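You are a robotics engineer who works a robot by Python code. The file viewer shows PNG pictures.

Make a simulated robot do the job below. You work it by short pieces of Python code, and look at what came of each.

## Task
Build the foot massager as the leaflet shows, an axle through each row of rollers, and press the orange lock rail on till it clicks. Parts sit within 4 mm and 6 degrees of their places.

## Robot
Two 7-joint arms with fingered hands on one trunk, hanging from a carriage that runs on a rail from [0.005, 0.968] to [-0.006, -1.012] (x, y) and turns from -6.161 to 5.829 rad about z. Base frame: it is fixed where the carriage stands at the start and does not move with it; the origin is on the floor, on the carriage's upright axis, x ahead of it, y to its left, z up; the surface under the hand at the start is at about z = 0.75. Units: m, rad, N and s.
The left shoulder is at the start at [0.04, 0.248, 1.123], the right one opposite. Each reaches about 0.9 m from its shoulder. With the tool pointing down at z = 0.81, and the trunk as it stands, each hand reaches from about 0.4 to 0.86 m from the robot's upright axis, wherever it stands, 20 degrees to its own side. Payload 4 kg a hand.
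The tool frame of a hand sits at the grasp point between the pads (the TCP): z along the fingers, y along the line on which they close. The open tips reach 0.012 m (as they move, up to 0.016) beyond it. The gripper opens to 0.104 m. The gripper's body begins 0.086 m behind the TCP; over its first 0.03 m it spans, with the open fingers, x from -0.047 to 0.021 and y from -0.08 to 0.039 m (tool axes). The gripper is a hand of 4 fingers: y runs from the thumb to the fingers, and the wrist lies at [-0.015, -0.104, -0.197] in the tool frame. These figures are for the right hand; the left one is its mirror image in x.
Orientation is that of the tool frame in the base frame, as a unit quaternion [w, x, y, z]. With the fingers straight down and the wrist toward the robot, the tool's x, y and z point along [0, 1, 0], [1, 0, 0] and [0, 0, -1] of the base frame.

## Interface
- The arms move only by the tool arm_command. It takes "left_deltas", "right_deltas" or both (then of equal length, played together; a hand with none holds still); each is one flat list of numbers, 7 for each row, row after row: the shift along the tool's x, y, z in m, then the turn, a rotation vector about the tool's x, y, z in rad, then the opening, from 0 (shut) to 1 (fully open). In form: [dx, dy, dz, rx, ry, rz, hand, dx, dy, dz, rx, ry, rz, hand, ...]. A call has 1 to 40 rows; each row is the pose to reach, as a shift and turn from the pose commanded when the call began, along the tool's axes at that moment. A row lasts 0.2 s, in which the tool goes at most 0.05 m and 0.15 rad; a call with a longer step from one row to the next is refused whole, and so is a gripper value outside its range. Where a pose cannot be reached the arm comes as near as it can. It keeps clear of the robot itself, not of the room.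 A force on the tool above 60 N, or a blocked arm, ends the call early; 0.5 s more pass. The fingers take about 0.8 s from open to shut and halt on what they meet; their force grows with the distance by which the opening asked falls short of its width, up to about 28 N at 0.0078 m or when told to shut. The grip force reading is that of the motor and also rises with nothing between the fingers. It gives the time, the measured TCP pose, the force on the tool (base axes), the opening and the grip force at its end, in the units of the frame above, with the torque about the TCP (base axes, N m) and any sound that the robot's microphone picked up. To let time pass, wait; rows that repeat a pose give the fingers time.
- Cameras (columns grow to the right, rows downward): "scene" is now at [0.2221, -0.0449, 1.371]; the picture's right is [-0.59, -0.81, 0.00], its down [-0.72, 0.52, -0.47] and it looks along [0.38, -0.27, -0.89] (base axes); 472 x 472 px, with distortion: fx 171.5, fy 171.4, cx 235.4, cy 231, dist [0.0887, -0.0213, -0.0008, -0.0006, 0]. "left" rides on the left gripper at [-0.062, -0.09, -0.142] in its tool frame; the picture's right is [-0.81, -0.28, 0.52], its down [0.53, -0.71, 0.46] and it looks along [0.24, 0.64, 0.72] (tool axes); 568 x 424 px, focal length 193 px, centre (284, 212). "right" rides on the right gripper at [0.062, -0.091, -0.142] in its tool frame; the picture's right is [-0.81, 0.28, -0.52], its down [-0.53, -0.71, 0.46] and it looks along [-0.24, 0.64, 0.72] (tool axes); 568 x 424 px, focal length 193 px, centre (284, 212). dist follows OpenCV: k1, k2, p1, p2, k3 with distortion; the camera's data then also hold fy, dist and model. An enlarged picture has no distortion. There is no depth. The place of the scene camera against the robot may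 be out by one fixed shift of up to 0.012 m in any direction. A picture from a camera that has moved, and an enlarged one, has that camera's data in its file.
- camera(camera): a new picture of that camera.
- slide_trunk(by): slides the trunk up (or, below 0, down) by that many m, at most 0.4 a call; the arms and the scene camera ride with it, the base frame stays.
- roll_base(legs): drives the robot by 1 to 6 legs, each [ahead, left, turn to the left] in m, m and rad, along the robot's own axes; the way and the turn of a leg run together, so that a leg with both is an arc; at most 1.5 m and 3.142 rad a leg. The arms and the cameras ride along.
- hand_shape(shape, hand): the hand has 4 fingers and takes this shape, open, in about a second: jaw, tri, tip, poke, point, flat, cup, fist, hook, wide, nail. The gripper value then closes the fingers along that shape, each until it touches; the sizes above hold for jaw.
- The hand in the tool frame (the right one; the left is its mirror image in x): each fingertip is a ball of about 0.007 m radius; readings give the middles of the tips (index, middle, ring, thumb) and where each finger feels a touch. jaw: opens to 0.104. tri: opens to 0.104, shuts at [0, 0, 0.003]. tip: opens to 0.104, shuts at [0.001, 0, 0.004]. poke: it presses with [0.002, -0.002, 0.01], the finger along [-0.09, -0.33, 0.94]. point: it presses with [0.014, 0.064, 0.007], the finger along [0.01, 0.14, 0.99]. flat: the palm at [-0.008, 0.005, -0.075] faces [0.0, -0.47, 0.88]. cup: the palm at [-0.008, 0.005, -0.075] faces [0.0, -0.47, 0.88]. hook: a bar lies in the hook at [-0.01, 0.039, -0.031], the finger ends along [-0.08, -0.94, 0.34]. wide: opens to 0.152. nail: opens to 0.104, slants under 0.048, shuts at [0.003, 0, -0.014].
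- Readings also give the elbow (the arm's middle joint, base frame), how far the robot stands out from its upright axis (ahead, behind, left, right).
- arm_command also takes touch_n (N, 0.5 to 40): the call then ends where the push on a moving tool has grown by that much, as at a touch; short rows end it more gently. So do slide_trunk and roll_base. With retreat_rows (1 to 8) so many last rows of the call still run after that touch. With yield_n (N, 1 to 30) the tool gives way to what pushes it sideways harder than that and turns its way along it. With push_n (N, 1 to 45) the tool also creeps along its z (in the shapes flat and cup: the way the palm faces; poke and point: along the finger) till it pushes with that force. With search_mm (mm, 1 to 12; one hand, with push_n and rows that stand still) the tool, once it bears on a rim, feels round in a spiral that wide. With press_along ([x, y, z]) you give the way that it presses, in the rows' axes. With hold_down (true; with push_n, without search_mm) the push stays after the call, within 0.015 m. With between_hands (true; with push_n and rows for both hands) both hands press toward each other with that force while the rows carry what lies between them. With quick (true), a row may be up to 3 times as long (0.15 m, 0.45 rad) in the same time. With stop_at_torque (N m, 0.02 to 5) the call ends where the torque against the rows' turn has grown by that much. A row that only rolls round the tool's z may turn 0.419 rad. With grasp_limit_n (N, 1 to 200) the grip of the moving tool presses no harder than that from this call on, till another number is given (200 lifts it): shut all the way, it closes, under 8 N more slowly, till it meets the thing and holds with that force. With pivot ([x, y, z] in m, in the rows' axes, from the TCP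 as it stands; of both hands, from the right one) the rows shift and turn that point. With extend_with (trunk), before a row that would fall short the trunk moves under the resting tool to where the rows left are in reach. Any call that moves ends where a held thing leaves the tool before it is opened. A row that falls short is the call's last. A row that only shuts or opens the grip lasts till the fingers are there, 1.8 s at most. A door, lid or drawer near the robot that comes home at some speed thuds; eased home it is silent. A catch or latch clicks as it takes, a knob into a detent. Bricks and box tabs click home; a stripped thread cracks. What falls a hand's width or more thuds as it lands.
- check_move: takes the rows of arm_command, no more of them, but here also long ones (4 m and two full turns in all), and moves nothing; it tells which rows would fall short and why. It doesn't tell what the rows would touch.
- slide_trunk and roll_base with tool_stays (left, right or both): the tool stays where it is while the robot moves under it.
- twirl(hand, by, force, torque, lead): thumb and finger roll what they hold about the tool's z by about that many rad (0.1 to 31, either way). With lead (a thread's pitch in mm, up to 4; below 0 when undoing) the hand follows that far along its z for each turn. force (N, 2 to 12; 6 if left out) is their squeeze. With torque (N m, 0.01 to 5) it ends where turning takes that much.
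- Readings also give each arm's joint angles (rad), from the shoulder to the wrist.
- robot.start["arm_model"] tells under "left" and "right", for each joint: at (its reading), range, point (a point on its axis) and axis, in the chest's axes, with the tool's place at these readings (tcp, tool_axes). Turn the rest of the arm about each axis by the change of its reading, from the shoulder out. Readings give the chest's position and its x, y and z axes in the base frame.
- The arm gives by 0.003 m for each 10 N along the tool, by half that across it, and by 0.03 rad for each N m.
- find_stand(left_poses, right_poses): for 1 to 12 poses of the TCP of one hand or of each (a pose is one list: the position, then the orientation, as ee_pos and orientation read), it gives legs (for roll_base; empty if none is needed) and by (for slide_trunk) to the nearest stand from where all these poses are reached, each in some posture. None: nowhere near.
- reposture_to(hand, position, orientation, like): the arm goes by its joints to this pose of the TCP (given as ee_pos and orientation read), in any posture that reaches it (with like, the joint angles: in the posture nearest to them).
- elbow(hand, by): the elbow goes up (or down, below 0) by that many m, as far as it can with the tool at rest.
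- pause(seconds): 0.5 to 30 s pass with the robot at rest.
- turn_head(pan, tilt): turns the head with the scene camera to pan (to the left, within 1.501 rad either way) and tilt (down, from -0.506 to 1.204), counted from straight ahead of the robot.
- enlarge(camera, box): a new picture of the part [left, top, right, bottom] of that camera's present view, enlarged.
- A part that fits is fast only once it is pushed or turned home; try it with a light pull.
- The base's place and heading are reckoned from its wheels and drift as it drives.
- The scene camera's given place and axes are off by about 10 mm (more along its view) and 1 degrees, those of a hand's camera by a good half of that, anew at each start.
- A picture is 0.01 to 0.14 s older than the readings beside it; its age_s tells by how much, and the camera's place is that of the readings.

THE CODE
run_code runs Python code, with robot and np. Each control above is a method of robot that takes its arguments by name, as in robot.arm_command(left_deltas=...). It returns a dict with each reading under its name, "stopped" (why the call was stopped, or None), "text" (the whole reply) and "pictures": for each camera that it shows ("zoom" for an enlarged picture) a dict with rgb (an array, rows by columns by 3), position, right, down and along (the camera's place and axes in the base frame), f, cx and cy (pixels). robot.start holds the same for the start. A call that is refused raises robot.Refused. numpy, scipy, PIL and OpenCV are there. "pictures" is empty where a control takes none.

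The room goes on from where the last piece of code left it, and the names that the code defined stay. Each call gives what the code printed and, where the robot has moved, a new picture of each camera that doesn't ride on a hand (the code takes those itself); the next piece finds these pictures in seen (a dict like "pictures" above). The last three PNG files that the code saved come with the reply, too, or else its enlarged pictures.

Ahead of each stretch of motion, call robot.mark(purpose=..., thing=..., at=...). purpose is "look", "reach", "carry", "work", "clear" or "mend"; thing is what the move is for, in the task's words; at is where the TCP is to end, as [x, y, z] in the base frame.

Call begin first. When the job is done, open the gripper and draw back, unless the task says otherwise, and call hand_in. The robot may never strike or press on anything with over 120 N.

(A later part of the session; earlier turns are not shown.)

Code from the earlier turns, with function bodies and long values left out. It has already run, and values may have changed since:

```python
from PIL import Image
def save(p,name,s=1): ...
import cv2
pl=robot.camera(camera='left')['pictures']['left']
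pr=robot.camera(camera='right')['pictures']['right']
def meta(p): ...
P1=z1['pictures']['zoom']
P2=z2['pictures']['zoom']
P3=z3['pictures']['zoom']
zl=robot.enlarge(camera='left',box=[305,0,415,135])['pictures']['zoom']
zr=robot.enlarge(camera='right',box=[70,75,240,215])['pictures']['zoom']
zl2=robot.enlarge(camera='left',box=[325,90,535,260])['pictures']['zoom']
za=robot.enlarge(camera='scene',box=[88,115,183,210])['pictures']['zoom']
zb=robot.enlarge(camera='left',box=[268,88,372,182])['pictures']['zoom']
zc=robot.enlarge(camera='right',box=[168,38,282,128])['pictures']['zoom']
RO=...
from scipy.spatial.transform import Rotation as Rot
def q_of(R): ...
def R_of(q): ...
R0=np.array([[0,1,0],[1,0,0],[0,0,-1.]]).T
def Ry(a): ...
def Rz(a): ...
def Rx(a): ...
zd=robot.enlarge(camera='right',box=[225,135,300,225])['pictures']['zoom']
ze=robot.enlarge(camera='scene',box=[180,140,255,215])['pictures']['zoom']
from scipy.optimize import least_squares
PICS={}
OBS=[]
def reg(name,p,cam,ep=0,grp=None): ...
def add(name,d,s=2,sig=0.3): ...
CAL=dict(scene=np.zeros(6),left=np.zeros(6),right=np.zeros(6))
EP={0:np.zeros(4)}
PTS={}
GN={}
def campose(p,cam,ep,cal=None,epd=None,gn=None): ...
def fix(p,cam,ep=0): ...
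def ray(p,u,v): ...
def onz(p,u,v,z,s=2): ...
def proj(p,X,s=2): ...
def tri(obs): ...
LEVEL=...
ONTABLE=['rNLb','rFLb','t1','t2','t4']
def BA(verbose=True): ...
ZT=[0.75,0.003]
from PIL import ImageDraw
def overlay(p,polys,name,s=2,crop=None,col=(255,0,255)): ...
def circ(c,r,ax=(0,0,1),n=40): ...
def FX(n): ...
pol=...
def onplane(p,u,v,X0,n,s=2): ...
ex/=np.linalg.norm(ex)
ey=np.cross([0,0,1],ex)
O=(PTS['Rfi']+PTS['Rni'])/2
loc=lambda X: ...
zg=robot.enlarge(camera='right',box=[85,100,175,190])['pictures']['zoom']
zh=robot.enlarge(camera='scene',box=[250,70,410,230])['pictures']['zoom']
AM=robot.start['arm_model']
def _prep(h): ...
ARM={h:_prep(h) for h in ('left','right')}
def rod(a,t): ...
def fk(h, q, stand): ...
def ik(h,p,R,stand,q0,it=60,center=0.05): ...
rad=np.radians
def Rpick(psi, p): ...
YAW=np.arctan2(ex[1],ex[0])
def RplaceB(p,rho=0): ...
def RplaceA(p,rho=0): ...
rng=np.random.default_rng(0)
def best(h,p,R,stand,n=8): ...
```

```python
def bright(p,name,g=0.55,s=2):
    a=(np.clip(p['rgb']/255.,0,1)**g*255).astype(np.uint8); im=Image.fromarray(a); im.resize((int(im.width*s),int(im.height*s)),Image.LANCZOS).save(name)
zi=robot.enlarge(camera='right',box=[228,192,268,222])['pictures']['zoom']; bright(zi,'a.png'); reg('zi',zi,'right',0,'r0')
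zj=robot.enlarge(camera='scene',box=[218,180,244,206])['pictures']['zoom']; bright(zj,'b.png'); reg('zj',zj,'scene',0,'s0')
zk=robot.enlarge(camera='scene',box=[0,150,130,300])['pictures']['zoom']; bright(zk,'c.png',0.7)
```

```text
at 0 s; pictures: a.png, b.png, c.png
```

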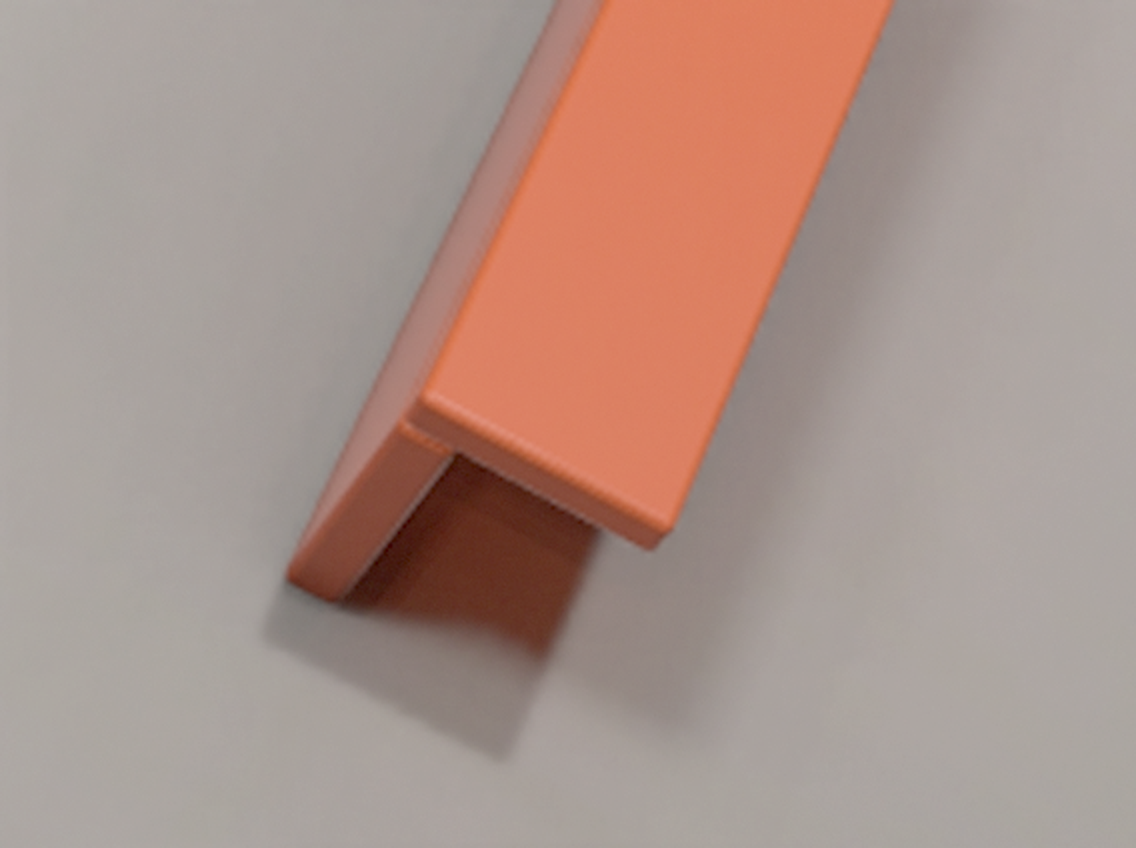

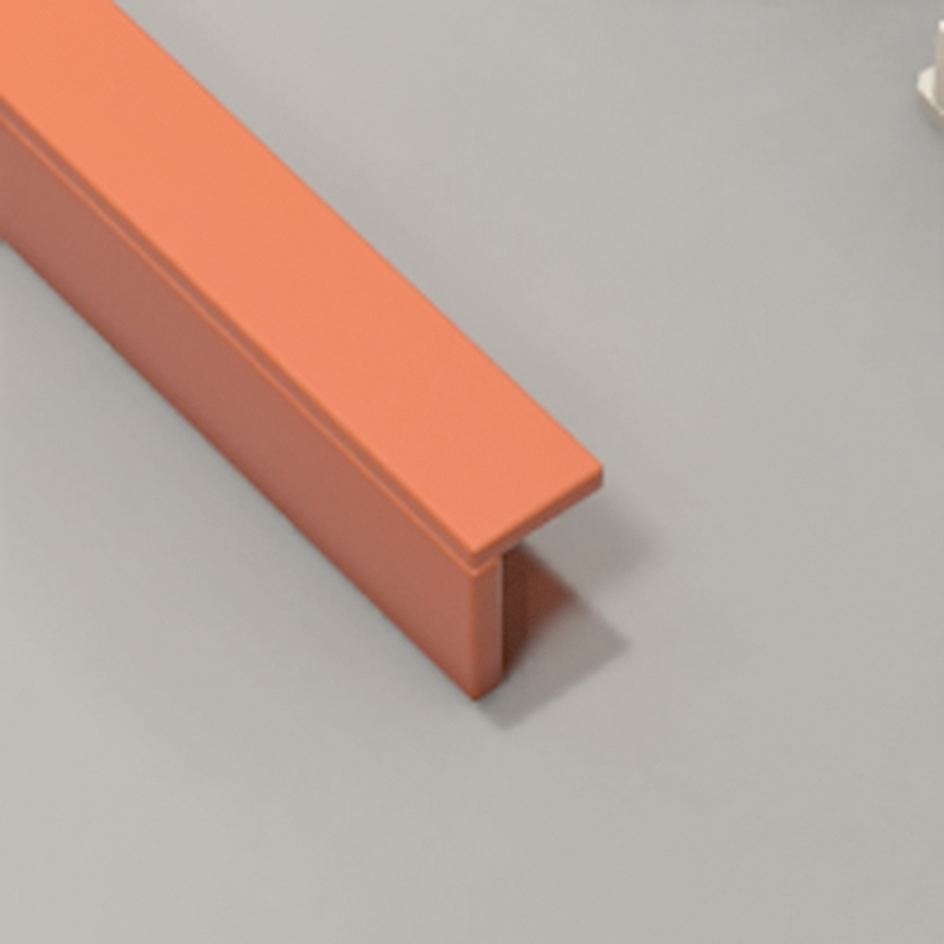

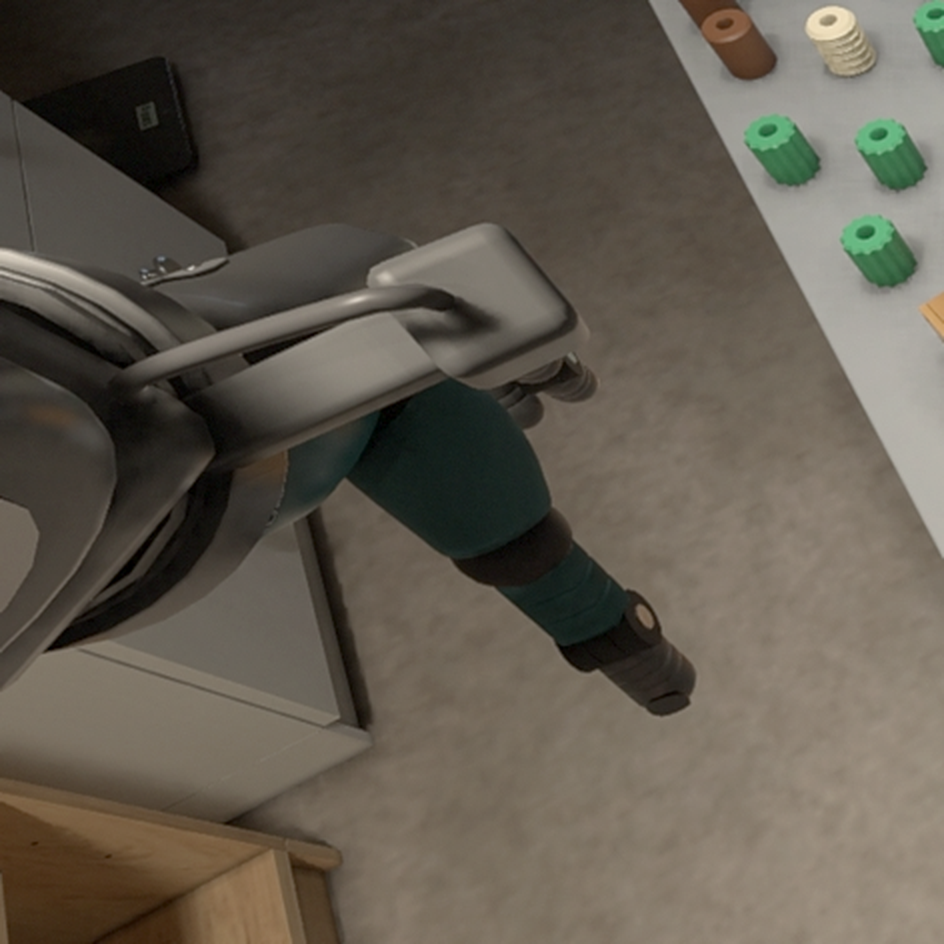

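```python
from scipy.spatial.transform import Slerp
ZTAB=0.7595
def rv(Ra,Rb): return Rot.from_matrix(Ra.T@Rb).as_rotvec()
def lerp(a,b,t): return (a[0]*(1-t)+b[0]*t, a[1]@Rot.from_rotvec(t*rv(a[1],b[1])).as_matrix(), a[2]*(1-t)+b[2]*t)
def W(p,R,g,v=0.22,b=0.03): return dict(p=np.array(p,float),R=R,g=g,v=v,b=b)
def plan(start,wps,wmax=0.69,acc=0.45):
    # start=(p,R,g). rounded corners, speed limits per leg; returns poses each 0.2 s
    K=[start]+[(w['p'],w['R'],w['g']) for w in wps]; n=len(wps)
    L=[max(np.linalg.norm(K[i+1][0]-K[i][0]),0.3*np.linalg.norm(rv(K[i][1],K[i+1][1])),1e-5) for i in range(n)]
    fa=[0]+[min(0.5,wps[i-1]['b']/L[i]) for i in range(1,n)]; fb=[min(0.5,wps[i]['b']/L[i]) for i in range(n-1)]+[0]
    D=[K[0]];V=[wps[0]['v']]
    for i in range(n):
        for t in np.linspace(fa[i],1-fb[i],max(3,int(L[i]/0.004)))[1:]: D.append(lerp(K[i],K[i+1],t));V.append(wps[i]['v'])
        if i<n-1 and wps[i]['b']>0:
            a=lerp(K[i],K[i+1],1-fb[i]);c=lerp(K[i+1],K[i+2],fa[i+1])
            for t in np.linspace(0,1,13)[1:]: D.append(lerp(lerp(a,K[i+1],t),lerp(K[i+1],c,t),t));V.append(wps[i]['v']*(1-t)+wps[i+1]['v']*t)
    dl=np.array([np.linalg.norm(D[i+1][0]-D[i][0]) for i in range(len(D)-1)]); da=np.array([np.linalg.norm(rv(D[i][1],D[i+1][1])) for i in range(len(D)-1)])
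    ds=np.maximum(np.maximum(dl,0.3*da),1e-7); v=np.minimum(np.array(V[1:]),np.where(da>1e-7,wmax*ds/np.maximum(da,1e-7),9))
    v=np.minimum(v,np.where(dl>1e-7,0.235*ds/np.maximum(dl,1e-7),9))
    pv=0.02
    for i in range(len(v)): v[i]=min(v[i],np.sqrt(pv**2+2*acc*ds[i]));pv=v[i]
    pv=0.01
    for i in range(len(v))[::-1]: v[i]=min(v[i],np.sqrt(pv**2+2*acc*ds[i]));pv=v[i]
    T=np.r_[0,np.cumsum(ds/v)]; N=max(1,int(np.ceil(T[-1]/0.2))); out=[]
    for t in np.linspace(0,T[-1],N+1)[1:]:
        i=min(np.searchsorted(T,t)-1,len(D)-2); out.append(lerp(D[i],D[i+1],min(1,(t-T[i])/(T[i+1]-T[i]))))
    return out
def rows_of(start,poses):
    r=[]
    for p,R,g in poses: r+=list(start[1].T@(p-start[0]))+list(rv(start[1],R))+[float(np.clip(g,0,1))]
    return [float(x) for x in r]
# obstacles (signed distance)
def sd_box(X,c,h,R=np.eye(3)):
    d=np.abs((X-c)@R)-h; return np.linalg.norm(np.maximum(d,0),axis=1)+np.minimum(d.max(1),0)
def sd_cyl(X,c,r,z0,z1):
    d=np.stack([np.linalg.norm(X[:,:2]-c[:2],axis=1)-r,np.abs(X[:,2]-(z0+z1)/2)-(z1-z0)/2],1); return np.linalg.norm(np.maximum(d,0),axis=1)+np.minimum(d.max(1),0)
ROL={n:PTS[n][:2].copy() for n in RO}; AX={n:PTS[n][:2].copy() for n in ['ax1','ax2','ax3','ax4','ax5']}
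FR=dict(O=O.copy(),yaw=YAW)
def fpt(x,y,z): return np.array([FR['O'][0],FR['O'][1],ZTAB])+Rz(FR['yaw'])@np.array([x,y,z])
EXTRA={}
def sdf(X,skip=()):
    o={}
    o['table']=sd_box(X,np.array([0.893,-0.323,ZTAB-0.02]),np.array([0.44,0.379,0.02]))
    for n,c in AX.items(): o[n]=sd_cyl(X,c,0.009,ZTAB,ZTAB+0.162)
    o['stand']=sd_box(X,np.array([0.488,-0.11,ZTAB+0.02]),np.array([0.022,0.125,0.02]))
    o['leaflet']=sd_box(X,np.array([1.118,-0.19-0.045,ZTAB+0.165]),np.array([0.21,0.004,0.172]),Rx(rad(15)))
    o['wallR']=sd_box(X,fpt(0,-0.0065,0.0205),np.array([0.133,0.0065,0.0205]),Rz(FR['yaw']))
    o['wallL']=sd_box(X,fpt(0,0.130,0.0205),np.array([0.133,0.009,0.0205]),Rz(FR['yaw']))
    o['base']=sd_box(X,fpt(0,0.05,0.004),np.array([0.133,0.088,0.004]),Rz(FR['yaw']))
    o['tiles']=sd_box(X,np.array([0.67,-0.55,ZTAB+0.01]),np.array([0.21,0.145,0.012]))
    for n,c in ROL.items(): o[n]=sd_cyl(X,c,0.0175,ZTAB,ZTAB+0.0385)
    for n,f in EXTRA.items(): o[n]=f(X)
    return {k:v for k,v in o.items() if k not in skip}
def hand_sph(h,g,shape='tip'):
    yo=0.007+0.052*g; S=[]
    def seg(n,a,b,r,k=3):
        for t in np.linspace(0,1,k): S.append((n,np.array(a)*(1-t)+np.array(b)*t,r))
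    fx={'tip':[0.0],'tri':[-0.008,0.009],'jaw':[-0.006,0.011,0.028]}[shape]
    for x in fx:
        seg('tipF',(x,yo,0.003),(x,yo,0.003),0.007,1); seg('fing',(x,yo+0.004,-0.015),(x,0.5*yo+0.018,-0.04),0.009)
    seg('tipT',(0,-yo,0.002),(0,-yo,0.002),0.007,1); seg('thumb',(0,-yo-0.003,-0.015),(0,-0.6*yo-0.018,-0.05),0.01); seg('thumb',(-0.004,-0.4*yo-0.022,-0.07),(0,-0.035,-0.095),0.017,2)
    seg('knuck',(-0.012,0.028,-0.068),(0.036,0.028,-0.072),0.012,4)
    if shape!='jaw': seg('curl',(0.034,0.03,-0.045),(0.034,0.0,-0.04),0.011)
    for x in (-0.002,0.028): seg('palm',(x,0.005,-0.085),(x,-0.05,-0.125),0.021)
    seg('flange',(0.015,-0.068,-0.148),(0.015,-0.068,-0.148),0.043,1); seg('cam',(-0.064,-0.096,-0.15),(-0.064,-0.096,-0.15),0.025,1)
    m=np.array([1 if h=='left' else -1,1,1])
    return [s[0] for s in S],np.array([s[1]*m for s in S]),np.array([s[2] for s in S])
def clear(h,pose,P=None,shape='tip',skip=(),held=None):
    n,c,r=hand_sph(h,pose[2],shape); X=pose[0]+c@pose[1].T; n=list(n)
    if held is not None:
        X=np.vstack([X,pose[0]+held[0]@pose[1].T]); r=np.r_[r,np.full(len(held[0]),held[1])]; n+=['held']*len(held[0])
    if P is not None:
        A=[P[5]]+[P[3]+(P[5]-P[3])*t for t in np.linspace(0.15,0.85,7)]+[P[3]]+[P[1]+(P[3]-P[1])*t for t in np.linspace(0,0.85,7)]
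        X=np.vstack([X,A]); r=np.r_[r,0.066,[0.05]*7,0.068,[0.06]*7]; n+=['wrist']+['fore']*7+['elbow']+['upper']*7
    else:
        X=np.vstack([X,pose[0]+pose[1]@np.array([0.015 if h=='left' else -0.015,-0.104,-0.197])]); r=np.r_[r,0.066]; n+=['wrist']
    out={}
    for k,d in sdf(X,skip).items():
        d=d-r
        for i in np.where(d<0.06)[0]: out[(n[i],k)]=min(out.get((n[i],k),9),d[i])
    return out
def sim(h,poses,stand,q0,shape='tip',skip=(),held=None,show=6,center=0.01):
    q=np.array(q0);C={};Q=[];E=[];EL=[]
    for k,ps in enumerate(poses):
        q,e,P=ik(h,ps[0],ps[1],stand,q,it=16,center=center);Q.append(q);E.append(e);EL.append(P[3])
        for kk,d in clear(h,ps,P,shape,skip,held).items():
            if d<C.get(kk,(9,))[0]: C[kk]=(d,k)
    Q=np.array(Q); lo,hi=ARM[h]['rng'].T
    s=' '.join('%s/%s %.0f@%d'%(a,b,d*1000,k) for (a,b),(d,k) in sorted(C.items(),key=lambda x:x[1][0])[:show])
    return q,'n=%d err %.4f marg %s elbz %.2f | %s'%(len(poses),max(E),np.round(np.minimum(Q-lo,hi-Q).min(0),2),min(e[2] for e in EL),s)
qL=np.array(robot.start['left_joint angles'])
for st in [(0.05,rad(-65),1.02),(0.05,rad(-50),1.02),(-0.05,rad(-45),1.02),(0.1,rad(-80),1.02),(-0.15,rad(-50),1.08)]:
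    print('STAND',st)
    x,R,P,A=fk('left',qL,(st[0],st[1],1.122)); cur=(x-[0,0,1.122-st[2]],R,1); q=qL
    for nm,pp,psi,p,slot,rho in [('c5',ROL['c5'],-40,35,(-0.103,0.02),20),('c3',ROL['c3'],-38,30,(-0.103,0.1),20),('g6',ROL['g6'],-40,35,(0.103,0.02),0)]:
        Rp=Rpick(psi,p); G=np.r_[pp,ZTAB+0.025]
        ps=plan(cur,[W(G-0.05*Rp[:,2]+[0,0,0.06],Rp,0.6),W(G,Rp,0.6)]); q,s=sim('left',ps,st,q,skip=[nm],show=4); print(' pick',nm,s); cur=(G,Rp,0.33)
        Rq=RplaceB(p,rho); T=fpt(*slot,0.027)
        ps=plan(cur,[W(G+[0,0,0.08],Rp,0.33),W(T+[0.03,0,0.09],Rq,0.33),W(T,Rq,0.33)]); q,s=sim('left',ps,st,q,skip=[nm],show=4); print(' place',s,q); cur=(T+[0.03,0,0.08],Rq,0.5)
```

```text
STAND (0.05, np.float64(-1.1344640137963142), 1.02)
 pick c5 n=20 err 0.0017 marg [1.62 0.65 1.19 0.02 1.92 0.03 0.01] elbz 0.98 | elbow/ax2 -13@0 tipT/ax5 -9@7 elbow/ax3 -7@0 palm/wallL -4@19
 place n=19 err 0.0355 marg [0.96 0.83 0.5  0.62 1.39 0.01 0.04] elbz 1.01 | fing/wallR -5@18 tipF/base 1@18 thumb/wallR 3@18 curl/g6 7@0 [ 1.8826  1.0889 -2.0664  1.6999  1.4671 -1.9069  1.5282]
 pick c3 n=18 err 0.0028 marg [0.87 0.97 0.5  0.25 1.41 0.01 0.29] elbz 0.96 | palm/g4 -12@17 curl/table 5@17 palm/g5 5@17 flange/g5 5@17
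 place n=19 err 0.0487 marg [1.07 0.94 0.65 0.38 1.49 0.01 0.4 ] elbz 0.97 | tipF/base 1@18 palm/g4 2@0 cam/ax5 6@18 tipF/table 9@18 [ 1.8138  1.4165 -1.9153  2.0098  1.3445 -1.9618  1.5795]
 pick g6 n=17 err 0.0368 marg [0.92 0.49 0.41 0.41 1.51 0.01 0.22] elbz 0.97 | curl/table 9@16 tipF/table 16@16 tipT/table 17@16 thumb/wallL 19@16
 place n=18 err 0.0000 marg [1.08 0.63 0.46 0.64 1.97 0.13 0.26] elbz 0.98 | fing/wallR 1@17 thumb/wallR 1@17 tipF/base 10@17 tipT/base 10@17 [ 1.6029  1.1114 -1.7955  1.2765  0.8961 -1.8219  1.1999]
STAND (0.05, np.float64(-0.8726646259971648), 1.02)
 pick c5 n=18 err 0.0000 marg [1.62 0.96 1.65 0.24 1.93 0.04 0.35] elbz 0.92 | palm/wallL -4@17 fing/g6 4@17 tipT/ax4 5@5 curl/g6 7@17
 place n=19 err 0.0110 marg [1.15 1.05 0.64 0.83 1.4  0.01 0.38] elbz 0.92 | fing/wallR -5@18 tipF/base 1@18 thumb/wallR 3@18 curl/g6 7@0 [ 1.7374  0.6496 -1.9252  1.4039  1.4648 -1.8867  1.4138]
 pick c3 n=18 err 0.0752 marg [1.05 1.   0.17 0.01 1.25 0.06 0.55] elbz 0.91 | wrist/g6 -22@17 palm/g4 -12@17 wrist/wallL 2@17 curl/table 5@17
 place n=19 err 1.3275 marg [0.44 0.01 0.01 0.01 0.48 0.01 0.01] elbz 0.85 | fore/ax4 -49@4 fore/ax5 -44@4 fore/ax3 -26@4 elbow/ax2 -2@4 [ 2.2114  0.9975 -2.3604  1.9103  1.5632 -1.7355 -2.992 ]
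 pick g6 n=17 err 0.5669 marg [0.21 0.94 0.01 0.51 1.29 0.16 0.01] elbz 1.01 | curl/table 9@16 tipF/table 16@16 tipT/table 17@16 thumb/wallL 19@16
 place n=18 err 0.6541 marg [0.38 0.99 0.01 0.78 1.34 0.41 0.01] elbz 1.06 | fing/wallR 1@17 thumb/wallR 1@17 tipF/base 10@17 tipT/base 10@17 [ 2.0643  0.5854 -2.5556  1.2061  1.5163 -1.5319 -2.992 ]
STAND (-0.05, np.float64(-0.7853981633974483), 1.02)
 pick c5 n=17 err 0.0000 marg [1.62 0.96 1.66 0.22 1.93 0.04 0.33] elbz 0.94 | elbow/ax1 -12@0 palm/wallL -4@16 fing/g6 4@16 upper/ax1 6@0
 place n=19 err 0.0126 marg [1.11 1.22 0.62 0.73 1.44 0.01 0.37] elbz 0.95 | fing/wallR -5@18 tipF/base 1@18 thumb/wallR 3@18 curl/g6 7@0 [ 1.7754  0.8144 -1.941   1.6587  1.4151 -1.8834  1.4213]
 pick c3 n=18 err 0.0475 marg [1.02 1.01 0.34 0.01 1.32 0.06 0.64] elbz 0.92 | elbow/ax1 -34@17 palm/g4 -12@17 upper/ax1 -10@17 wrist/g6 -8@17
 place n=19 err 0.0408 marg [0.8  1.04 0.06 0.02 1.19 0.1  0.75] elbz 0.93 | elbow/ax1 -22@0 upper/ax1 -2@0 tipF/base 1@18 palm/g4 2@0 [ 1.9657  1.0854 -2.1182  1.9534  1.401  -1.7994  1.4824]
 pick g6 n=17 err 0.0000 marg [0.86 0.87 0.51 0.53 1.43 0.1  0.14] elbz 1.01 | curl/table 9@16 tipF/table 16@16 tipT/table 17@16 thumb/wallL 19@16
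 place n=18 err 0.0000 marg [1.21 1.03 0.61 0.78 1.94 0.26 0.2 ] elbz 1.01 | fing/wallR 1@17 thumb/wallR 1@17 tipF/base 10@17 tipT/base 10@17 [ 1.6227  0.7688 -1.8473  1.17    0.9165 -1.7214  1.1268]
STAND (0.1, np.float64(-1.3962634015954636), 1.02)
 pick c5 n=21 err 0.1080 marg [1.51 0.33 0.71 0.01 1.91 0.02 0.01] elbz 0.98 | elbow/ax3 -11@1 elbow/ax4 -6@0 palm/wallL -4@20 elbow/ax2 -3@2
 place n=19 err 0.0877 marg [1.24 0.53 0.73 0.56 1.5  0.01 0.06] elbz 1.02 | fing/wallR -5@18 tipF/base 1@18 thumb/wallR 3@18 curl/g6 7@0 [ 1.7263  1.4335 -1.8399  1.7745  1.3597 -1.9971  1.5416]
 pick c3 n=18 err 0.0632 marg [0.96 0.64 0.23 0.54 1.56 0.01 0.08] elbz 0.99 | palm/g4 -12@17 curl/table 5@17 palm/g5 5@17 flange/g5 5@17
 place n=19 err 0.0402 marg [1.1  0.63 0.34 0.44 1.45 0.01 0.17] elbz 1.00 | tipF/base 1@18 palm/g4 2@0 cam/ax5 6@18 tipF/table 9@18 [ 0.9775  1.7507 -1.123   2.0739  1.3915 -1.9082  1.6121]
 pick g6 n=17 err 0.0080 marg [1.43 0.2  0.65 0.37 1.43 0.01 0.09] elbz 1.02 | curl/table 9@16 tipF/table 16@16 tipT/table 17@16 thumb/wallL 19@16
 place n=18 err 0.0000 marg [1.41 0.35 0.68 0.6  2.02 0.03 0.15] elbz 1.00 | fing/wallR 1@17 thumb/wallR 1@17 tipF/base 10@17 tipT/base 10@17 [ 1.1606  1.4314 -1.2721  1.3689  0.7916 -1.8947  1.18  ]
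STAND (-0.15, np.float64(-0.8726646259971648), 1.08)
 pick c5 n=19 err 0.0280 marg [1.62 0.63 0.94 0.04 1.92 0.03 0.01] elbz 1.03 | palm/wallL -4@18 fing/g6 4@18 curl/g6 7@18 curl/table 9@18
 place n=19 err 0.0243 marg [1.56 0.8  0.93 0.54 1.7  0.01 0.01] elbz 1.05 | fing/wallR -5@18 tipF/base 1@18 thumb/wallR 3@18 curl/g6 7@0 [ 1.3376  1.2782 -1.5772  1.9699  1.1286 -1.9238  1.3973]
 pick c3 n=18 err 0.0256 marg [1.46 0.97 0.03 0.17 1.5  0.01 0.32] elbz 0.99 | palm/g4 -12@17 elbow/ax1 4@17 curl/table 5@17 palm/g5 5@17
 place n=19 err 0.0207 marg [0.92 0.88 0.19 0.15 1.27 0.06 0.6 ] elbz 0.99 | tipF/base 1@18 palm/g4 2@0 cam/ax5 6@18 elbow/ax1 7@0 [ 1.6499  1.5866 -1.9204  2.1798  1.0943 -1.7935  1.3719]
 pick g6 n=17 err 0.0000 marg [1.   0.49 0.18 0.39 1.71 0.09 0.15] elbz 1.03 | curl/table 9@16 tipF/table 16@16 tipT/table 17@16 thumb/wallL 19@16
 place n=18 err 0.0000 marg [1.03 0.66 0.25 0.75 2.06 0.29 0.22] elbz 1.03 | fing/wallR 1@17 thumb/wallR 1@17 tipF/base 10@17 tipT/base 10@17 [ 1.4973  1.1941 -1.8052  1.4882  0.7927 -1.6534  1.1979]
at 0 s; pictures: none, as the robot has not moved
```

```python
def swiv(P,h):
    a=P[5]-P[1];a/=np.linalg.norm(a); up=np.array([0,0,1.])-a*a[2];up/=np.linalg.norm(up); s=np.cross(up,a); e=P[3]-P[1]
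    return np.arctan2(e@s,e@up)   # 0 up, + to the left of the arm
def ik_all(h,p,R,stand,sw):
    # analytic S-R-S; returns list of (q,P)
    m=ARM[h]; Rb=Rz(stand[1]); tb=np.array([-0.0004+0.0055*stand[0],stand[0],stand[2]])
    S=m['pt'][1];E=m['pt'][3];Wr=m['pt'][5]; Rt=Rb.T@R; Wd=Rb.T@(p-tb)+Rt@m['R'].T@(Wr-m['tcp']); d=np.linalg.norm(Wd-S)
    qs=np.linspace(0.18,2.5,60)
    if 'dd' not in m: m['dd']=np.array([np.linalg.norm(E+rod(m['ax'][3],q-m['at'][3])@(Wr-E)-S) for q in np.linspace(0.035,2.5,80)])
    dd=m['dd'];qq=np.linspace(0.035,2.5,80);k=dd.argmax()
    if d>dd[k] or d<dd[-1]: return []
    q4=np.interp(-d,-dd[k:],qq[k:]); R4=rod(m['ax'][3],q4-m['at'][3]); W1=E+R4@(Wr-E)
    def frame(a,e):
        a=a/np.linalg.norm(a); e=e-a*(a@e); e/=np.linalg.norm(e); return np.stack([a,e,np.cross(a,e)],1)
    a=(Wd-S)/d; up=np.array([0,0,1.])-a*a[2];up/=np.linalg.norm(up); s=np.cross(up,a)
    Rs=frame(a,up*np.cos(sw)+s*np.sin(sw))@frame(W1-S,E-S).T
    def three(Rm,ax):
        a,b,c=ax; t=Rm@c; out=[]
        # a.(rod(b,th)c)=a.t
        A=a@c-(a@b)*(b@c);B=a@np.cross(b,c);C=a@t-(a@b)*(b@c); n=np.hypot(A,B)
        if abs(C)>n: return []
        for sg in (1,-1):
            t2=np.arctan2(B,A)+sg*np.arccos(C/n); v=rod(b,t2)@c
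            v=v-a*(a@v); w=t-a*(a@t); t1=np.arctan2(a@np.cross(v,w),v@w)
            M=(rod(a,t1)@rod(b,t2)).T@Rm; out.append(np.array([t1,t2,Rot.from_matrix(M).as_rotvec()@c]))
        return out
    lo,hi=m['rng'].T;mid=(lo+hi)/2;res=[]
    for u in three(Rs,m['ax'][:3]):
        for v in three((Rs@R4).T@Rt@m['R'].T,m['ax'][4:]):
            q=m['at']+np.r_[u,q4-m['at'][3],v]; q=(q-mid+np.pi)%(2*np.pi)-np.pi+mid
            if np.all(q>lo) and np.all(q<hi): res.append(q)
    return res
print(ARM['left'].get('dd',0)); o=ik_all('left',np.array([0.87,-0.07,0.785]),Rpick(-30,45),(-0.1,rad(-60),1.05),0.5); print(o,[fk('left',q,(-0.1,rad(-60),1.05))[0] for q in o],ARM['left']['dd'].max())
def table(h,stand,items,sgn=-1):
    lo,hi=ARM[h]['rng'].T
    for n,p,R in items:
        s=''
        for sw in (-30,0,20,40,60,80,100):
            qs=[q for q in ik_all(h,np.array(p),R,stand,rad(sw if h=='left' else -sw))]
            cell=[]
            for sg in (-1,1):
                qq=[q for q in qs if np.sign(q[5])==sg]
                if not qq: cell.append('  - ');continue
                q=max(qq,key=lambda q:np.minimum(q-lo,hi-q)[[0,1,2,4,5,6]].min()); mg=np.minimum(q-lo,hi-q); mg[3]=9
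                P=fk(h,q,stand)[2]; c=[v for k,v in clear(h,(np.array(p),R,0.4),P).items() if k[0] in('fore','elbow','upper')]
                cell.append('%.1f%s'%(mg.min(),'X' if min(c+[1])<0.01 else ' '))
            s+='|'+''.join(cell)
        print('%-6s'%n,s)
it=[('p.87',[0.87,-0.075,0.785],Rpick(-25,45)),('p1.06',[1.06,-0.06,0.785],Rpick(-35,42)),('B1',fpt(-0.103,0.06,0.027),RplaceB(45,20)),('B3',fpt(0,0.06,0.027),RplaceB(45)),('B5',fpt(0.103,0.06,0.027),RplaceB(45)),('A1',fpt(-0.103,0.06,0.027),RplaceA(45)),('A5',fpt(0.103,0.06,0.027),RplaceA(45))]
for st in [(-0.25,rad(-60),1.05),(-0.15,rad(-60),1.05),(-0.15,rad(-80),1.05),(0.0,rad(-60),1.02)]:
    print(st); table('left',st,it)
```

```text
0
[array([-0.3785,  2.1371, -0.571 ,  1.7558, -2.4408,  0.836 ,  0.2493]), array([-0.3785,  2.1371, -0.571 ,  1.7558,  0.7011, -0.8361, -2.8924])] [array([ 0.87 , -0.07 ,  0.785]), array([ 0.87  , -0.0699,  0.785 ])] 0.678749322453767
(-0.25, np.float64(-1.0471975511965976), 1.05)
p.87   |0.4   - |0.3 0.1 |0.3 0.2 |  - 0.3 |0.1 0.2 |0.4 0.1 |0.4X0.0X
p1.06  |0.0   - |  -   - |  -   - |  -   - |1.0 0.9 |1.1 0.7 |1.2X0.5X
B1     |0.2 0.2 |0.1 0.1 |0.1 0.1 |0.3 0.3 |0.4 0.4 |0.1 0.1 |  -   - 
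B3     |0.2 0.2 |0.1 0.1 |0.2 0.2 |0.4 0.4 |0.3 0.3 |0.1 0.1 |0.0X0.0X
B5     |0.3 0.3 |0.1 0.1 |0.3 0.3 |0.5 0.5 |0.5 0.5 |0.3 0.3 |0.2X0.1X
A1     |0.4 0.4 |0.1 0.3 |  - 0.3 |  - 0.3 |  - 0.3 |0.0 0.2 |0.1 0.1 
A5     |  -   - |0.0 0.0 |  - 0.0 |  - 0.0 |0.0 0.0 |  -   - |  -   - 
(-0.15, np.float64(-1.0471975511965976), 1.05)
p.87   |0.3 0.2 |0.1 0.1 |0.2 0.4 |  - 0.4 |  - 0.3 |0.2 0.2 |0.3   - 
p1.06  |0.1 0.1 |  -   - |  -   - |  -   - |0.6 0.6 |0.8 0.5 |1.0X0.3X
B1     |0.0 0.0 |  -   - |0.0 0.0 |0.3 0.3 |0.3 0.3 |0.0 0.0 |  -   - 
B3     |0.1 0.1 |  -   - |0.1 0.1 |0.4 0.4 |0.2 0.2 |0.0 0.0 |  -   - 
B5     |0.1 0.1 |  -   - |0.2 0.2 |0.5 0.5 |0.4 0.4 |0.2 0.2 |0.1 0.1 
A1     |0.4 0.4 |0.2 0.2 |0.0 0.3 |  - 0.4 |  - 0.4 |0.2 0.3 |0.2 0.2 
A5     |0.1 0.1 |0.2 0.2 |0.0 0.3 |  - 0.3 |  - 0.3 |  - 0.2 |0.0 0.1 
(-0.15, np.float64(-1.3962634015954636), 1.05)
p.87   |0.6   - |0.3 0.2 |0.3 0.2 |  - 0.2 |0.0 0.2 |0.1 0.1 |0.0X0.0X
p1.06  |0.5 0.4 |0.4 0.2 |0.1 0.8 |0.4 0.5 |0.4 0.4 |0.4 0.4 |0.5X0.3X
B1     |0.4 0.4 |0.2 0.2 |0.1 0.1 |0.3 0.3 |0.3 0.3 |0.1 0.1 |  -   - 
B3     |0.4 0.4 |0.2 0.2 |0.2 0.2 |0.4 0.4 |0.3 0.3 |0.1 0.1 |  -   - 
B5     |0.5 0.5 |0.2 0.2 |0.3 0.3 |0.4 0.4 |0.5 0.5 |0.3 0.3 |0.1X0.1X
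A1     |0.3 0.3 |0.1 0.2 |  - 0.1 |  - 0.0 |  -   - |  -   - |  -   - 
A5     |0.0 0.0 |0.1 0.1 |  - 0.2 |  - 0.2 |  - 0.2 |  - 0.1 |  -   - 
(0.0, np.float64(-1.0471975511965976), 1.02)
p.87   |0.1 0.1 |  -   - |0.1 0.2 |  - 0.4 |  - 0.5 |0.2 0.3 |0.4 0.0 
p1.06  |0.0 0.0 |  -   - |  -   - |  -   - |0.5 0.5 |0.7 0.5 |0.8 0.2 
B1     |  -   - |  -   - |  -   - |0.1 0.1 |0.2 0.2 |  -   - |  -   - 
B3     |  -   - |  -   - |  -   - |0.2 0.2 |0.1 0.1 |  -   - |  -   - 
B5     |0.0 0.0 |  -   - |0.0 0.0 |0.2 0.2 |0.1 0.1 |0.1 0.1 |  -   - 
A1     |0.3 0.3 |0.2 0.2 |0.2 0.2 |  - 0.4 |  - 0.6 |0.3 0.7 |0.4 0.4 
A5     |0.2 0.2 |0.1 0.2 |0.0 0.3 |  - 0.4 |  - 0.2 |0.2 0.4 |0.3 0.3
at 0 s; pictures: none, as the robot has not moved
```

```python
FLIP=np.diag([-1,-1,1.])
def table(h,stand,items,sws=(-30,0,20,40,60,80,100)):
    lo,hi=ARM[h]['rng'].T
    for n,p,R in items:
        s=''
        for sw in sws:
            qs=ik_all(h,np.array(p),R,stand,rad(sw if h=='left' else -sw))
            qs=[q for q in qs if q[5]<0]
            if not qs: s+='|        -          ';continue
            q=max(qs,key=lambda q:np.minimum(q-lo,hi-q)[[0,1,2,4,5,6]].min()); mg=np.minimum(q-lo,hi-q); mg[3]=9
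            P=fk(h,q,stand)[2]; c=[v for k,v in clear(h,(np.array(p),R,0.4),P).items() if k[0] in('fore','elbow','upper')]
            s+='|%.1f%s'%(mg.min(),'X' if min(c+[1])<0.01 else ' ')+' %4.1f%4.1f %4.1f%4.1f'[:0]+('%4.1f%4.1f%4.1f%4.1f'%(q[0],q[1],q[5],q[6]))
        print('%-5s'%n,s)
it2=[('p.87',[0.87,-0.075,0.785],Rpick(10,45)@FLIP),('p1.06',[1.06,-0.06,0.785],Rpick(20,45)@FLIP),('B1',fpt(-0.103,0.06,0.027),RplaceB(-45,20)),('B3',fpt(0,0.06,0.027),RplaceB(-45)),('B5',fpt(0.103,0.06,0.027),RplaceB(-45))]
for st in [(-0.1,rad(-50),1.04),(0.0,rad(-60),1.02)]:
    print('left B2',st); table('left',st,it2,(0,30,50,70,90))
it3=[('p.87',[0.87,-0.075,0.785],Rpick(10,45)@FLIP),('p1.06',[1.06,-0.06,0.785],Rpick(20,42)@FLIP)]+it2[2:]
for st in [(0.1,rad(60),1.04),(0.15,rad(70),1.02)]:
    print('right',st); table('right',st,it3,(-30,0,30,50,70))
for st in [(-0.2,rad(-55),1.04),(-0.2,rad(-45),1.04)]:
    print('left B',st); table('left',st,[it[0],('p1.04',[1.04,-0.06,0.785],Rpick(-35,42))]+it[2:5],(0,30,45,60,75))
```

```text
left B2 (-0.1, np.float64(-0.8726646259971648), 1.04)
p.87  |0.1 -0.8 2.5-0.5 2.8|0.4 -0.5 2.2-0.2 2.4|0.6 -0.3 1.9-0.1 0.7|0.9  0.2 1.7-0.3-0.4|0.6 -0.6 1.4-0.5-0.7
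p1.06 |        -          |        -          |        -          |        -          |        -          
B1    |0.2  2.7 0.4-0.7-1.6|0.2  0.0 2.3-0.3-2.4|0.1  0.5 2.2-0.3 2.9|0.5  1.1 2.1-0.5 2.2|0.4  1.7 2.2-0.7 1.9
B3    |0.1  2.6 0.5-0.8-2.0|0.3 -0.1 2.2-0.6-2.6|        -          |0.5  1.2 2.0-0.5 2.5|0.4  1.8 2.1-0.6 1.9
B5    |0.1  2.5 0.6-0.7-1.7|0.4 -0.2 2.2-0.4-2.3|        -          |0.7  1.1 1.8-0.3 2.1|0.4  2.0 1.9-0.5 1.6
left B2 (0.0, np.float64(-1.0471975511965976), 1.02)
p.87  |0.1  2.5 0.6-0.5 2.7|0.4 -0.3 2.2-0.2 1.9|0.6 -0.0 2.0-0.2 0.6|0.8  0.7 1.8-0.4-0.1|0.3  2.1 1.8-0.6-0.4
p1.06 |        -          |        -          |        -          |        -          |        -          
B1    |0.1  2.8 0.4-0.6-1.6|0.2  0.0 2.4-0.4-2.5|        -          |0.5  1.0 2.1-0.6 2.5|0.4  1.7 2.1-0.9 2.2
B3    |0.2  2.7 0.5-0.8-2.0|0.3 -0.0 2.3-0.6-2.7|        -          |0.4  1.1 2.0-0.7 2.6|0.5  1.8 2.1-0.8 2.1
B5    |0.2  2.6 0.6-0.6-1.8|0.4 -0.1 2.2-0.4-2.5|        -          |0.6  1.1 1.9-0.4 2.3|0.5  1.9 2.0-0.6 1.9
right (0.1, np.float64(1.0471975511965976), 1.04)
p.87  |0.3  2.2 0.5-0.3-2.1|0.3  2.6 0.8-0.6-2.6|0.1 -0.1 2.1-0.9-2.9|        -          |0.1  1.3 1.9-1.3 2.9
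p1.06 |0.1  1.8 0.9-0.2 2.3|        -          |        -          |0.1  1.7 1.4-0.6 2.6|0.5  1.1 1.4-0.7 2.5
B1    |0.4  2.4 0.2-0.3 2.4|0.1  2.9 0.5-0.6 1.6|0.1  0.3 2.5-1.0 1.2|0.2  0.7 2.4-1.3 1.0|0.2  1.2 2.3-1.5 0.8
B3    |0.4  2.3 0.3-0.6 2.6|0.2  2.8 0.6-0.8 2.0|0.2  0.2 2.3-1.1 1.5|0.3  0.7 2.2-1.3 1.3|0.4X 1.2 2.2-1.5 1.0
B5    |0.4  2.3 0.4-0.4 2.3|0.3  2.7 0.6-0.7 1.7|0.4  0.0 2.2-1.0 1.4|0.5  0.5 2.1-1.2 1.1|0.6  1.2 2.0-1.4 0.9
right (0.15, np.float64(1.2217304763960306), 1.02)
p.87  |0.6  2.4 0.8-0.3-1.7|0.3 -0.2 2.3-0.5-2.5|0.0  0.5 2.2-0.8-3.0|        -          |0.2  1.4 2.3-1.1 2.8
p1.06 |        -          |0.4 -0.6 1.8-0.2 2.6|0.4  0.2 1.7-0.4 2.6|0.5  1.0 1.7-0.5 2.5|0.5  1.7 1.8-0.6 2.3
B1    |0.4  2.6 0.4-0.4 2.6|        -          |        -          |        -          |        -          
B3    |0.3  2.5 0.5-0.6 2.7|0.0 -0.0 2.6-0.8 2.0|0.0  0.6 2.6-1.0 1.5|        -          |        -          
B5    |0.4  2.5 0.6-0.4 2.6|0.1 -0.1 2.4-0.6 1.8|0.2  0.5 2.4-0.9 1.3|0.2  0.9 2.4-1.0 1.0|0.2  1.3 2.4-1.2 0.8
left B (-0.2, np.float64(-0.9599310885968813), 1.04)
p.87  |0.1 -0.7 2.5-0.6-2.5|0.1 -0.3 2.1-0.8-2.9|        -          |0.0  0.5 1.8-1.0 3.0|0.2  1.4 1.8-1.1 2.8
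p1.04 |        -          |0.1 -1.1 1.9-0.3 2.7|        -          |0.3  1.7 1.4-0.5 2.4|0.7  1.0 1.4-0.6 2.3
B1    |        -          |0.2 -0.4 2.4-1.2 1.4|0.4 -0.3 2.2-1.5 1.4|0.3 -0.2 1.9-1.7 1.4|0.1  0.2 1.7-1.9 1.3
B3    |        -          |0.2 -0.5 2.3-1.3 1.6|0.4 -0.4 2.1-1.5 1.5|0.3 -0.3 1.9-1.7 1.4|0.1  0.1 1.7-1.9 1.3
B5    |        -          |0.3 -0.6 2.3-1.2 1.4|0.5 -0.5 2.1-1.4 1.3|0.4 -0.5 1.9-1.6 1.2|0.3 -0.8 1.7-1.7 1.1
left B (-0.2, np.float64(-0.7853981633974483), 1.04)
p.87  |        -          |0.0 -0.7 2.2-0.8-3.0|        -          |0.1 -0.7 1.8-1.1 2.9|0.2  1.9 1.5-1.2 2.8
p1.04 |        -          |        -          |0.2  1.6 1.0-0.4 2.3|0.5  1.5 1.1-0.5 2.3|0.8  1.3 1.1-0.5 2.2
B1    |        -          |0.0 -0.6 2.5-1.3 1.4|0.3 -0.7 2.3-1.5 1.4|0.3 -0.8 2.1-1.7 1.3|0.1  2.0 1.3-1.9 1.3
B3    |        -          |0.1 -0.7 2.5-1.4 1.6|0.3 -0.8 2.3-1.6 1.5|0.2 -0.9 2.0-1.7 1.4|0.1  1.9 1.3-1.9 1.3
B5    |        -          |0.2 -0.9 2.4-1.3 1.3|0.2 -0.9 2.2-1.4 1.3|0.1 -1.1 2.1-1.6 1.2|0.3  1.7 1.2-1.7 1.1
at 0 s; pictures: none, as the robot has not moved
```

```python
def track(h,poses,stand,q0,show=3,shape='tip',skip=(),held=None,hand=False):
    # local search over elbow angle, like a limit-avoiding controller
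    lo,hi=ARM[h]['rng'].T; q=np.array(q0); sw=swiv(fk(h,q,stand)[2],h); C={};Q=[];SW=[];bad=[]
    for k,ps in enumerate(poses):
        b=None
        for ds in (0,-4,4,-9,9):
            for qq in ik_all(h,ps[0],ps[1],stand,sw+rad(ds)):
                mg=np.minimum(qq-lo,hi-qq);mg[3]=9
                c=np.sum((qq-q)**2)+0.5*np.sum(np.maximum(0,0.6-mg)**2)
                if b is None or c<b[0]: b=(c,qq,sw+rad(ds))
        if b is None or np.abs(b[1]-q).max()>1.0: bad.append(k)
        if b is None: continue
        q,sw=b[1],b[2];Q.append(q);SW.append(sw)
        for kk,d in clear(h,ps,fk(h,q,stand)[2],shape,skip,held).items():
            if (hand or kk[0] in('fore','elbow','upper','wrist','cam')) and d<C.get(kk,(9,))[0]: C[kk]=(d,k)
    if not Q: return q,'unreachable'
    Q=np.array(Q); mg=np.minimum(Q-lo,hi-Q).min(0)
    s=' '.join('%s/%s %.0f@%d'%(a,b,d*1000,k) for (a,b),(d,k) in sorted(C.items(),key=lambda x:x[1][0])[:show])
    return q,'n=%d bad %s marg %s sw %d..%d | %s'%(len(poses),bad,np.round(mg,1),np.degrees(min(SW)),np.degrees(max(SW)),s)
def bestq(h,p,R,stand,sw,sg):
    lo,hi=ARM[h]['rng'].T; qs=[q for q in ik_all(h,np.array(p),R,stand,rad(sw)) if np.sign(q[5])==sg]
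    return max(qs,key=lambda q:np.minimum(q-lo,hi-q)[[0,1,2,4,5,6]].min()) if qs else None
for opt,sg,sts in [('A',1,[(0.05,rad(-65),0.98),(0.0,rad(-55),0.98),(0.1,rad(-60),0.95)]),('B',-1,[(0.0,rad(-65),1.0),(-0.1,rad(-65),1.04)])]:
  for st in sts:
    print(opt,np.round(st,2)); q=None
    for nm,pp,psi,slot in [('c5',ROL['c5'],-35,(-0.103,0.02)),('c3',(1.08,-0.052),-40,(0.103,0.02)),('g6',ROL['g6'],-35,(0.103,0.1))]:
        Rp=Rpick(psi,35); G=np.r_[pp,ZTAB+0.023]; pre=G-0.05*Rp[:,2]+[0,0,0.06]
        if q is None: q=bestq('left',pre,Rp,st,75,sg); cur=(pre+[0,0,0.01],Rp,0.6)
        if q is None: print('none');break
        ps=plan(cur,[W(pre,Rp,0.6),W(G,Rp,0.6)]); q,s=track('left',ps,st,q); print(' pick',nm,s,np.round(q,1)); cur=(G,Rp,0.33)
        Rq=RplaceA(35) if opt=='A' else RplaceB(35,20*(slot[0]<0)); T=fpt(*slot,0.03)
        ps=plan(cur,[W(G+[-0.02,0,0.08],Rp,0.33),W(T+[0.03,0,0.08],Rq,0.33),W(T,Rq,0.33)]); q,s=track('left',ps,st,q); print(' place',s,np.round(q,1)); cur=(T+[0.0,0,0.05],Rq,0.5)
```

```text
A [ 0.05 -1.13  0.98]
 pick c5 n=5 bad [] marg [1.7 0.7 1.6 0.5 0.2 0.7 2.7] sw 75..75 | wrist/wallL 19@4 wrist/base 50@4 fore/wallL 50@4 [ 0.6  1.7 -0.9  1.8 -2.7  1.3 -0.2]
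 place n=24 bad [18] marg [0.5 0.7 0.3 0.6 0.2 0.  2. ] sw 71..105 | wrist/wallL 35@0 cam/wallL 53@23 [ 0.5  1.9 -0.8  1.9 -0.5  1.   0.8]
 pick c3 n=23 bad [21] marg [0.2 0.5 0.1 0.6 0.7 0.5 2.1] sw 46..83 | wrist/g6 20@22 wrist/c5 27@22 wrist/g5 38@22 [ 1.7  1.2 -2.3  0.6 -2.2  0.5 -0.6]
 place n=24 bad [10, 11, 12, 13, 14, 15, 16, 17, 18, 19, 20] marg [1.  1.2 0.4 0.3 0.5 0.  2.2] sw 64..91 | wrist/g6 36@0 wrist/c5 42@0 cam/g6 54@23 [ 1.5  1.4 -1.6  0.9 -0.7  1.7  0.6]
 pick g6 n=23 bad [] marg [0.3 0.5 0.1 0.5 0.  0.1 2.3] sw 87..104 | wrist/wallL 24@22 wrist/base 55@22 wrist/table 58@22 [ 1.8  1.9 -2.   1.8 -2.8  1.2 -0.4]
 place n=24 bad [22] marg [1.  0.7 0.6 0.6 0.1 0.  2.4] sw 78..108 | wrist/wallL 39@0 [ 0.1  1.7 -0.3  1.  -0.6  1.6  0.5]
A [ 0.   -0.96  0.98]
 pick c5 n=5 bad [] marg [0.5 0.6 2.3 0.6 0.2 0.7 2.7] sw 57..79 | wrist/wallL 19@4 wrist/base 50@4 wrist/table 58@4 [-0.6  1.9  0.1  1.7 -2.6  1.1  0. ]
 place n=24 bad [] marg [0.6 0.4 2.1 0.7 0.3 0.5 2. ] sw 57..97 | wrist/wallL 35@0 cam/wallL 53@23 [-0.1  1.4  0.1  1.8 -0.9  1.3  1. ]
 pick c3 n=23 bad [20] marg [0.2 0.4 0.2 0.3 0.8 0.5 2. ] sw 47..88 | wrist/g6 20@22 upper/ax1 23@22 elbow/ax1 25@22 [ 1.5  0.9 -2.1  0.3 -1.9  0.4 -0.9]
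 place n=24 bad [9, 10, 11, 12, 13, 14, 15, 16, 17, 18, 19, 20, 21] marg [1.1 1.2 0.4 0.3 0.6 0.1 2.2] sw 60..86 | wrist/g6 36@0 wrist/c5 42@0 upper/ax1 44@8 [ 1.6  1.1 -1.8  0.7 -0.6  1.7  0.5]
 pick g6 n=23 bad [15] marg [0.6 0.6 0.3 0.6 0.2 0.2 2.5] sw 64..94 | wrist/wallL 24@22 wrist/base 55@22 wrist/table 58@22 [ 0.2  1.7 -0.6  1.8 -2.7  1.1 -0.1]
 place n=24 bad [] marg [1.1 0.7 0.9 0.6 0.2 0.  2.5] sw 68..115 | wrist/wallL 39@0 [ 1.5  1.4 -1.6  0.9 -0.7  1.7  0.5]
A [ 0.1  -1.05  0.95]
 pick c5 n=5 bad [] marg [0.4 0.5 2.3 0.7 0.4 0.6 2.7] sw 54..75 | wrist/wallL 19@4 wrist/base 50@4 wrist/table 58@4 [-0.7  2.1  0.2  1.6 -2.4  1.2  0. ]
 place n=24 bad [] marg [0.4 0.3 1.8 0.8 0.5 0.4 2. ] sw 54..82 | wrist/wallL 35@0 cam/wallL 53@23 [-0.8  1.7  0.7  1.7 -0.6  1.1  1. ]
 pick c3 n=23 bad [20, 22] marg [0.2 0.3 0.2 0.3 0.8 0.4 2. ] sw 46..82 | wrist/g6 34@21 wrist/c5 42@21 wrist/g5 54@21 [ 1.6  0.9 -2.2  0.3 -1.9  0.6 -0.9]
 place n=24 bad [0, 6, 7, 8, 9, 10, 11, 12, 13, 14, 15, 16, 17, 18, 19, 20, 21, 22] marg [1.1 1.2 0.4 0.3 0.7 0.3 2.2] sw 64..82 | cam/g6 54@23 elbow/ax1 57@5 [ 1.7  1.  -1.8  0.6 -0.6  1.7  0.6]
 pick g6 n=23 bad [22] marg [0.5 0.9 0.2 0.5 0.1 0.1 2.4] sw 82..94 | wrist/wallL 24@22 wrist/base 55@22 wrist/table 58@22 [ 0.   1.6 -0.2  1.7 -2.7  1.3 -0.3]
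 place n=24 bad [] marg [0.1 0.4 1.8 0.4 0.2 0.1 2.5] sw 66..78 | wrist/wallL 39@0 [-0.9  1.9  0.6  0.9 -0.3  1.6  0.5]
B [ 0.   -1.13  1.  ]
 pick c5 n=5 bad [] marg [1.7 0.6 1.  0.5 2.3 0.7 0. ] sw 75..75 | wrist/wallL 19@4 wrist/base 50@4 fore/wallL 52@4 [ 1.2  1.8 -1.6  1.8  0.4 -1.2  3. ]
 place n=19 bad [] marg [0.4 0.7 0.  0.5 1.3 0.  0. ] sw 74..95 | wrist/ax5 32@18 wrist/wallL 35@0 fore/ax5 44@18 [ 2.2  1.2 -2.3  1.9  1.5 -1.9  1.5]
 pick c3 n=17 bad [4] marg [0.3 0.7 0.  0.6 1.4 0.  0.7] sw 78..99 | wrist/g6 20@16 wrist/c5 27@16 wrist/g5 38@16 [ 0.8  1.3 -0.7  0.7  0.5 -0.6  2.2]
 place n=18 bad [] marg [1.7 1.1 1.3 0.7 2.2 0.  0.8] sw 94..111 | upper/ax1 32@14 wrist/g6 35@0 wrist/c5 41@0 [ 1.2  1.3 -1.2  1.4  0.7 -1.9  1.1]
 pick g6 n=16 bad [] marg [1.5 0.4 0.8 0.5 2.  0.  0.1] sw 74..94 | wrist/wallL 24@15 wrist/base 55@15 wrist/table 58@15 [ 1.4  1.9 -1.7  1.9  0.3 -1.1  2.9]
 place n=18 bad [] marg [0.6 0.5 0.2 0.5 2.  0.1 0.1] sw 78..94 | wrist/wallL 39@0 cam/wallR 54@17 [ 1.6  1.5 -1.7  1.7  0.8 -1.9  1.1]
B [-0.1  -1.13  1.04]
 pick c5 n=5 bad [] marg [1.3 0.4 0.5 0.5 2.5 0.9 0.1] sw 79..79 | wrist/wallL 19@4 wrist/base 50@4 fore/wallL 52@4 [ 1.7  2.  -2.1  1.8  0.2 -1.   2.9]
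 place n=19 bad [] marg [1.2 0.4 0.5 0.4 1.5 0.  0.2] sw 83..91 | wrist/ax5 32@18 wrist/wallL 35@0 fore/ax5 41@18 [ 0.3  1.6 -0.5  2.1  1.3 -1.9  1.5]
 pick c3 n=17 bad [] marg [1.5 0.5 1.2 0.4 1.4 0.1 0.5] sw 62..79 | wrist/g6 20@16 wrist/c5 27@16 upper/ax1 30@16 [ 0.9  1.4 -1.4  0.6  0.8 -0.3  2.4]
 place n=18 bad [1] marg [0.7 0.5 1.1 0.7 1.6 0.5 0.5] sw 53..70 | wrist/g6 35@0 wrist/c5 41@0 upper/ax1 45@0 [-0.4  2.  -0.1  1.7  1.2 -1.5  1.4]
 pick g6 n=16 bad [] marg [1.  0.3 0.6 0.5 1.6 0.5 0.1] sw 53..77 | wrist/wallL 24@15 wrist/base 55@15 wrist/table 58@15 [ 1.6  2.2 -2.   1.8  0.2 -0.9  2.9]
 place n=18 bad [] marg [1.3 0.3 0.6 0.5 2.  0.3 0.2] sw 77..85 | wrist/wallL 39@0 cam/wallR 54@17 [ 1.2  1.8 -1.5  1.8  0.8 -1.7  1.2]
at 0 s; pictures: none, as the robot has not moved
```

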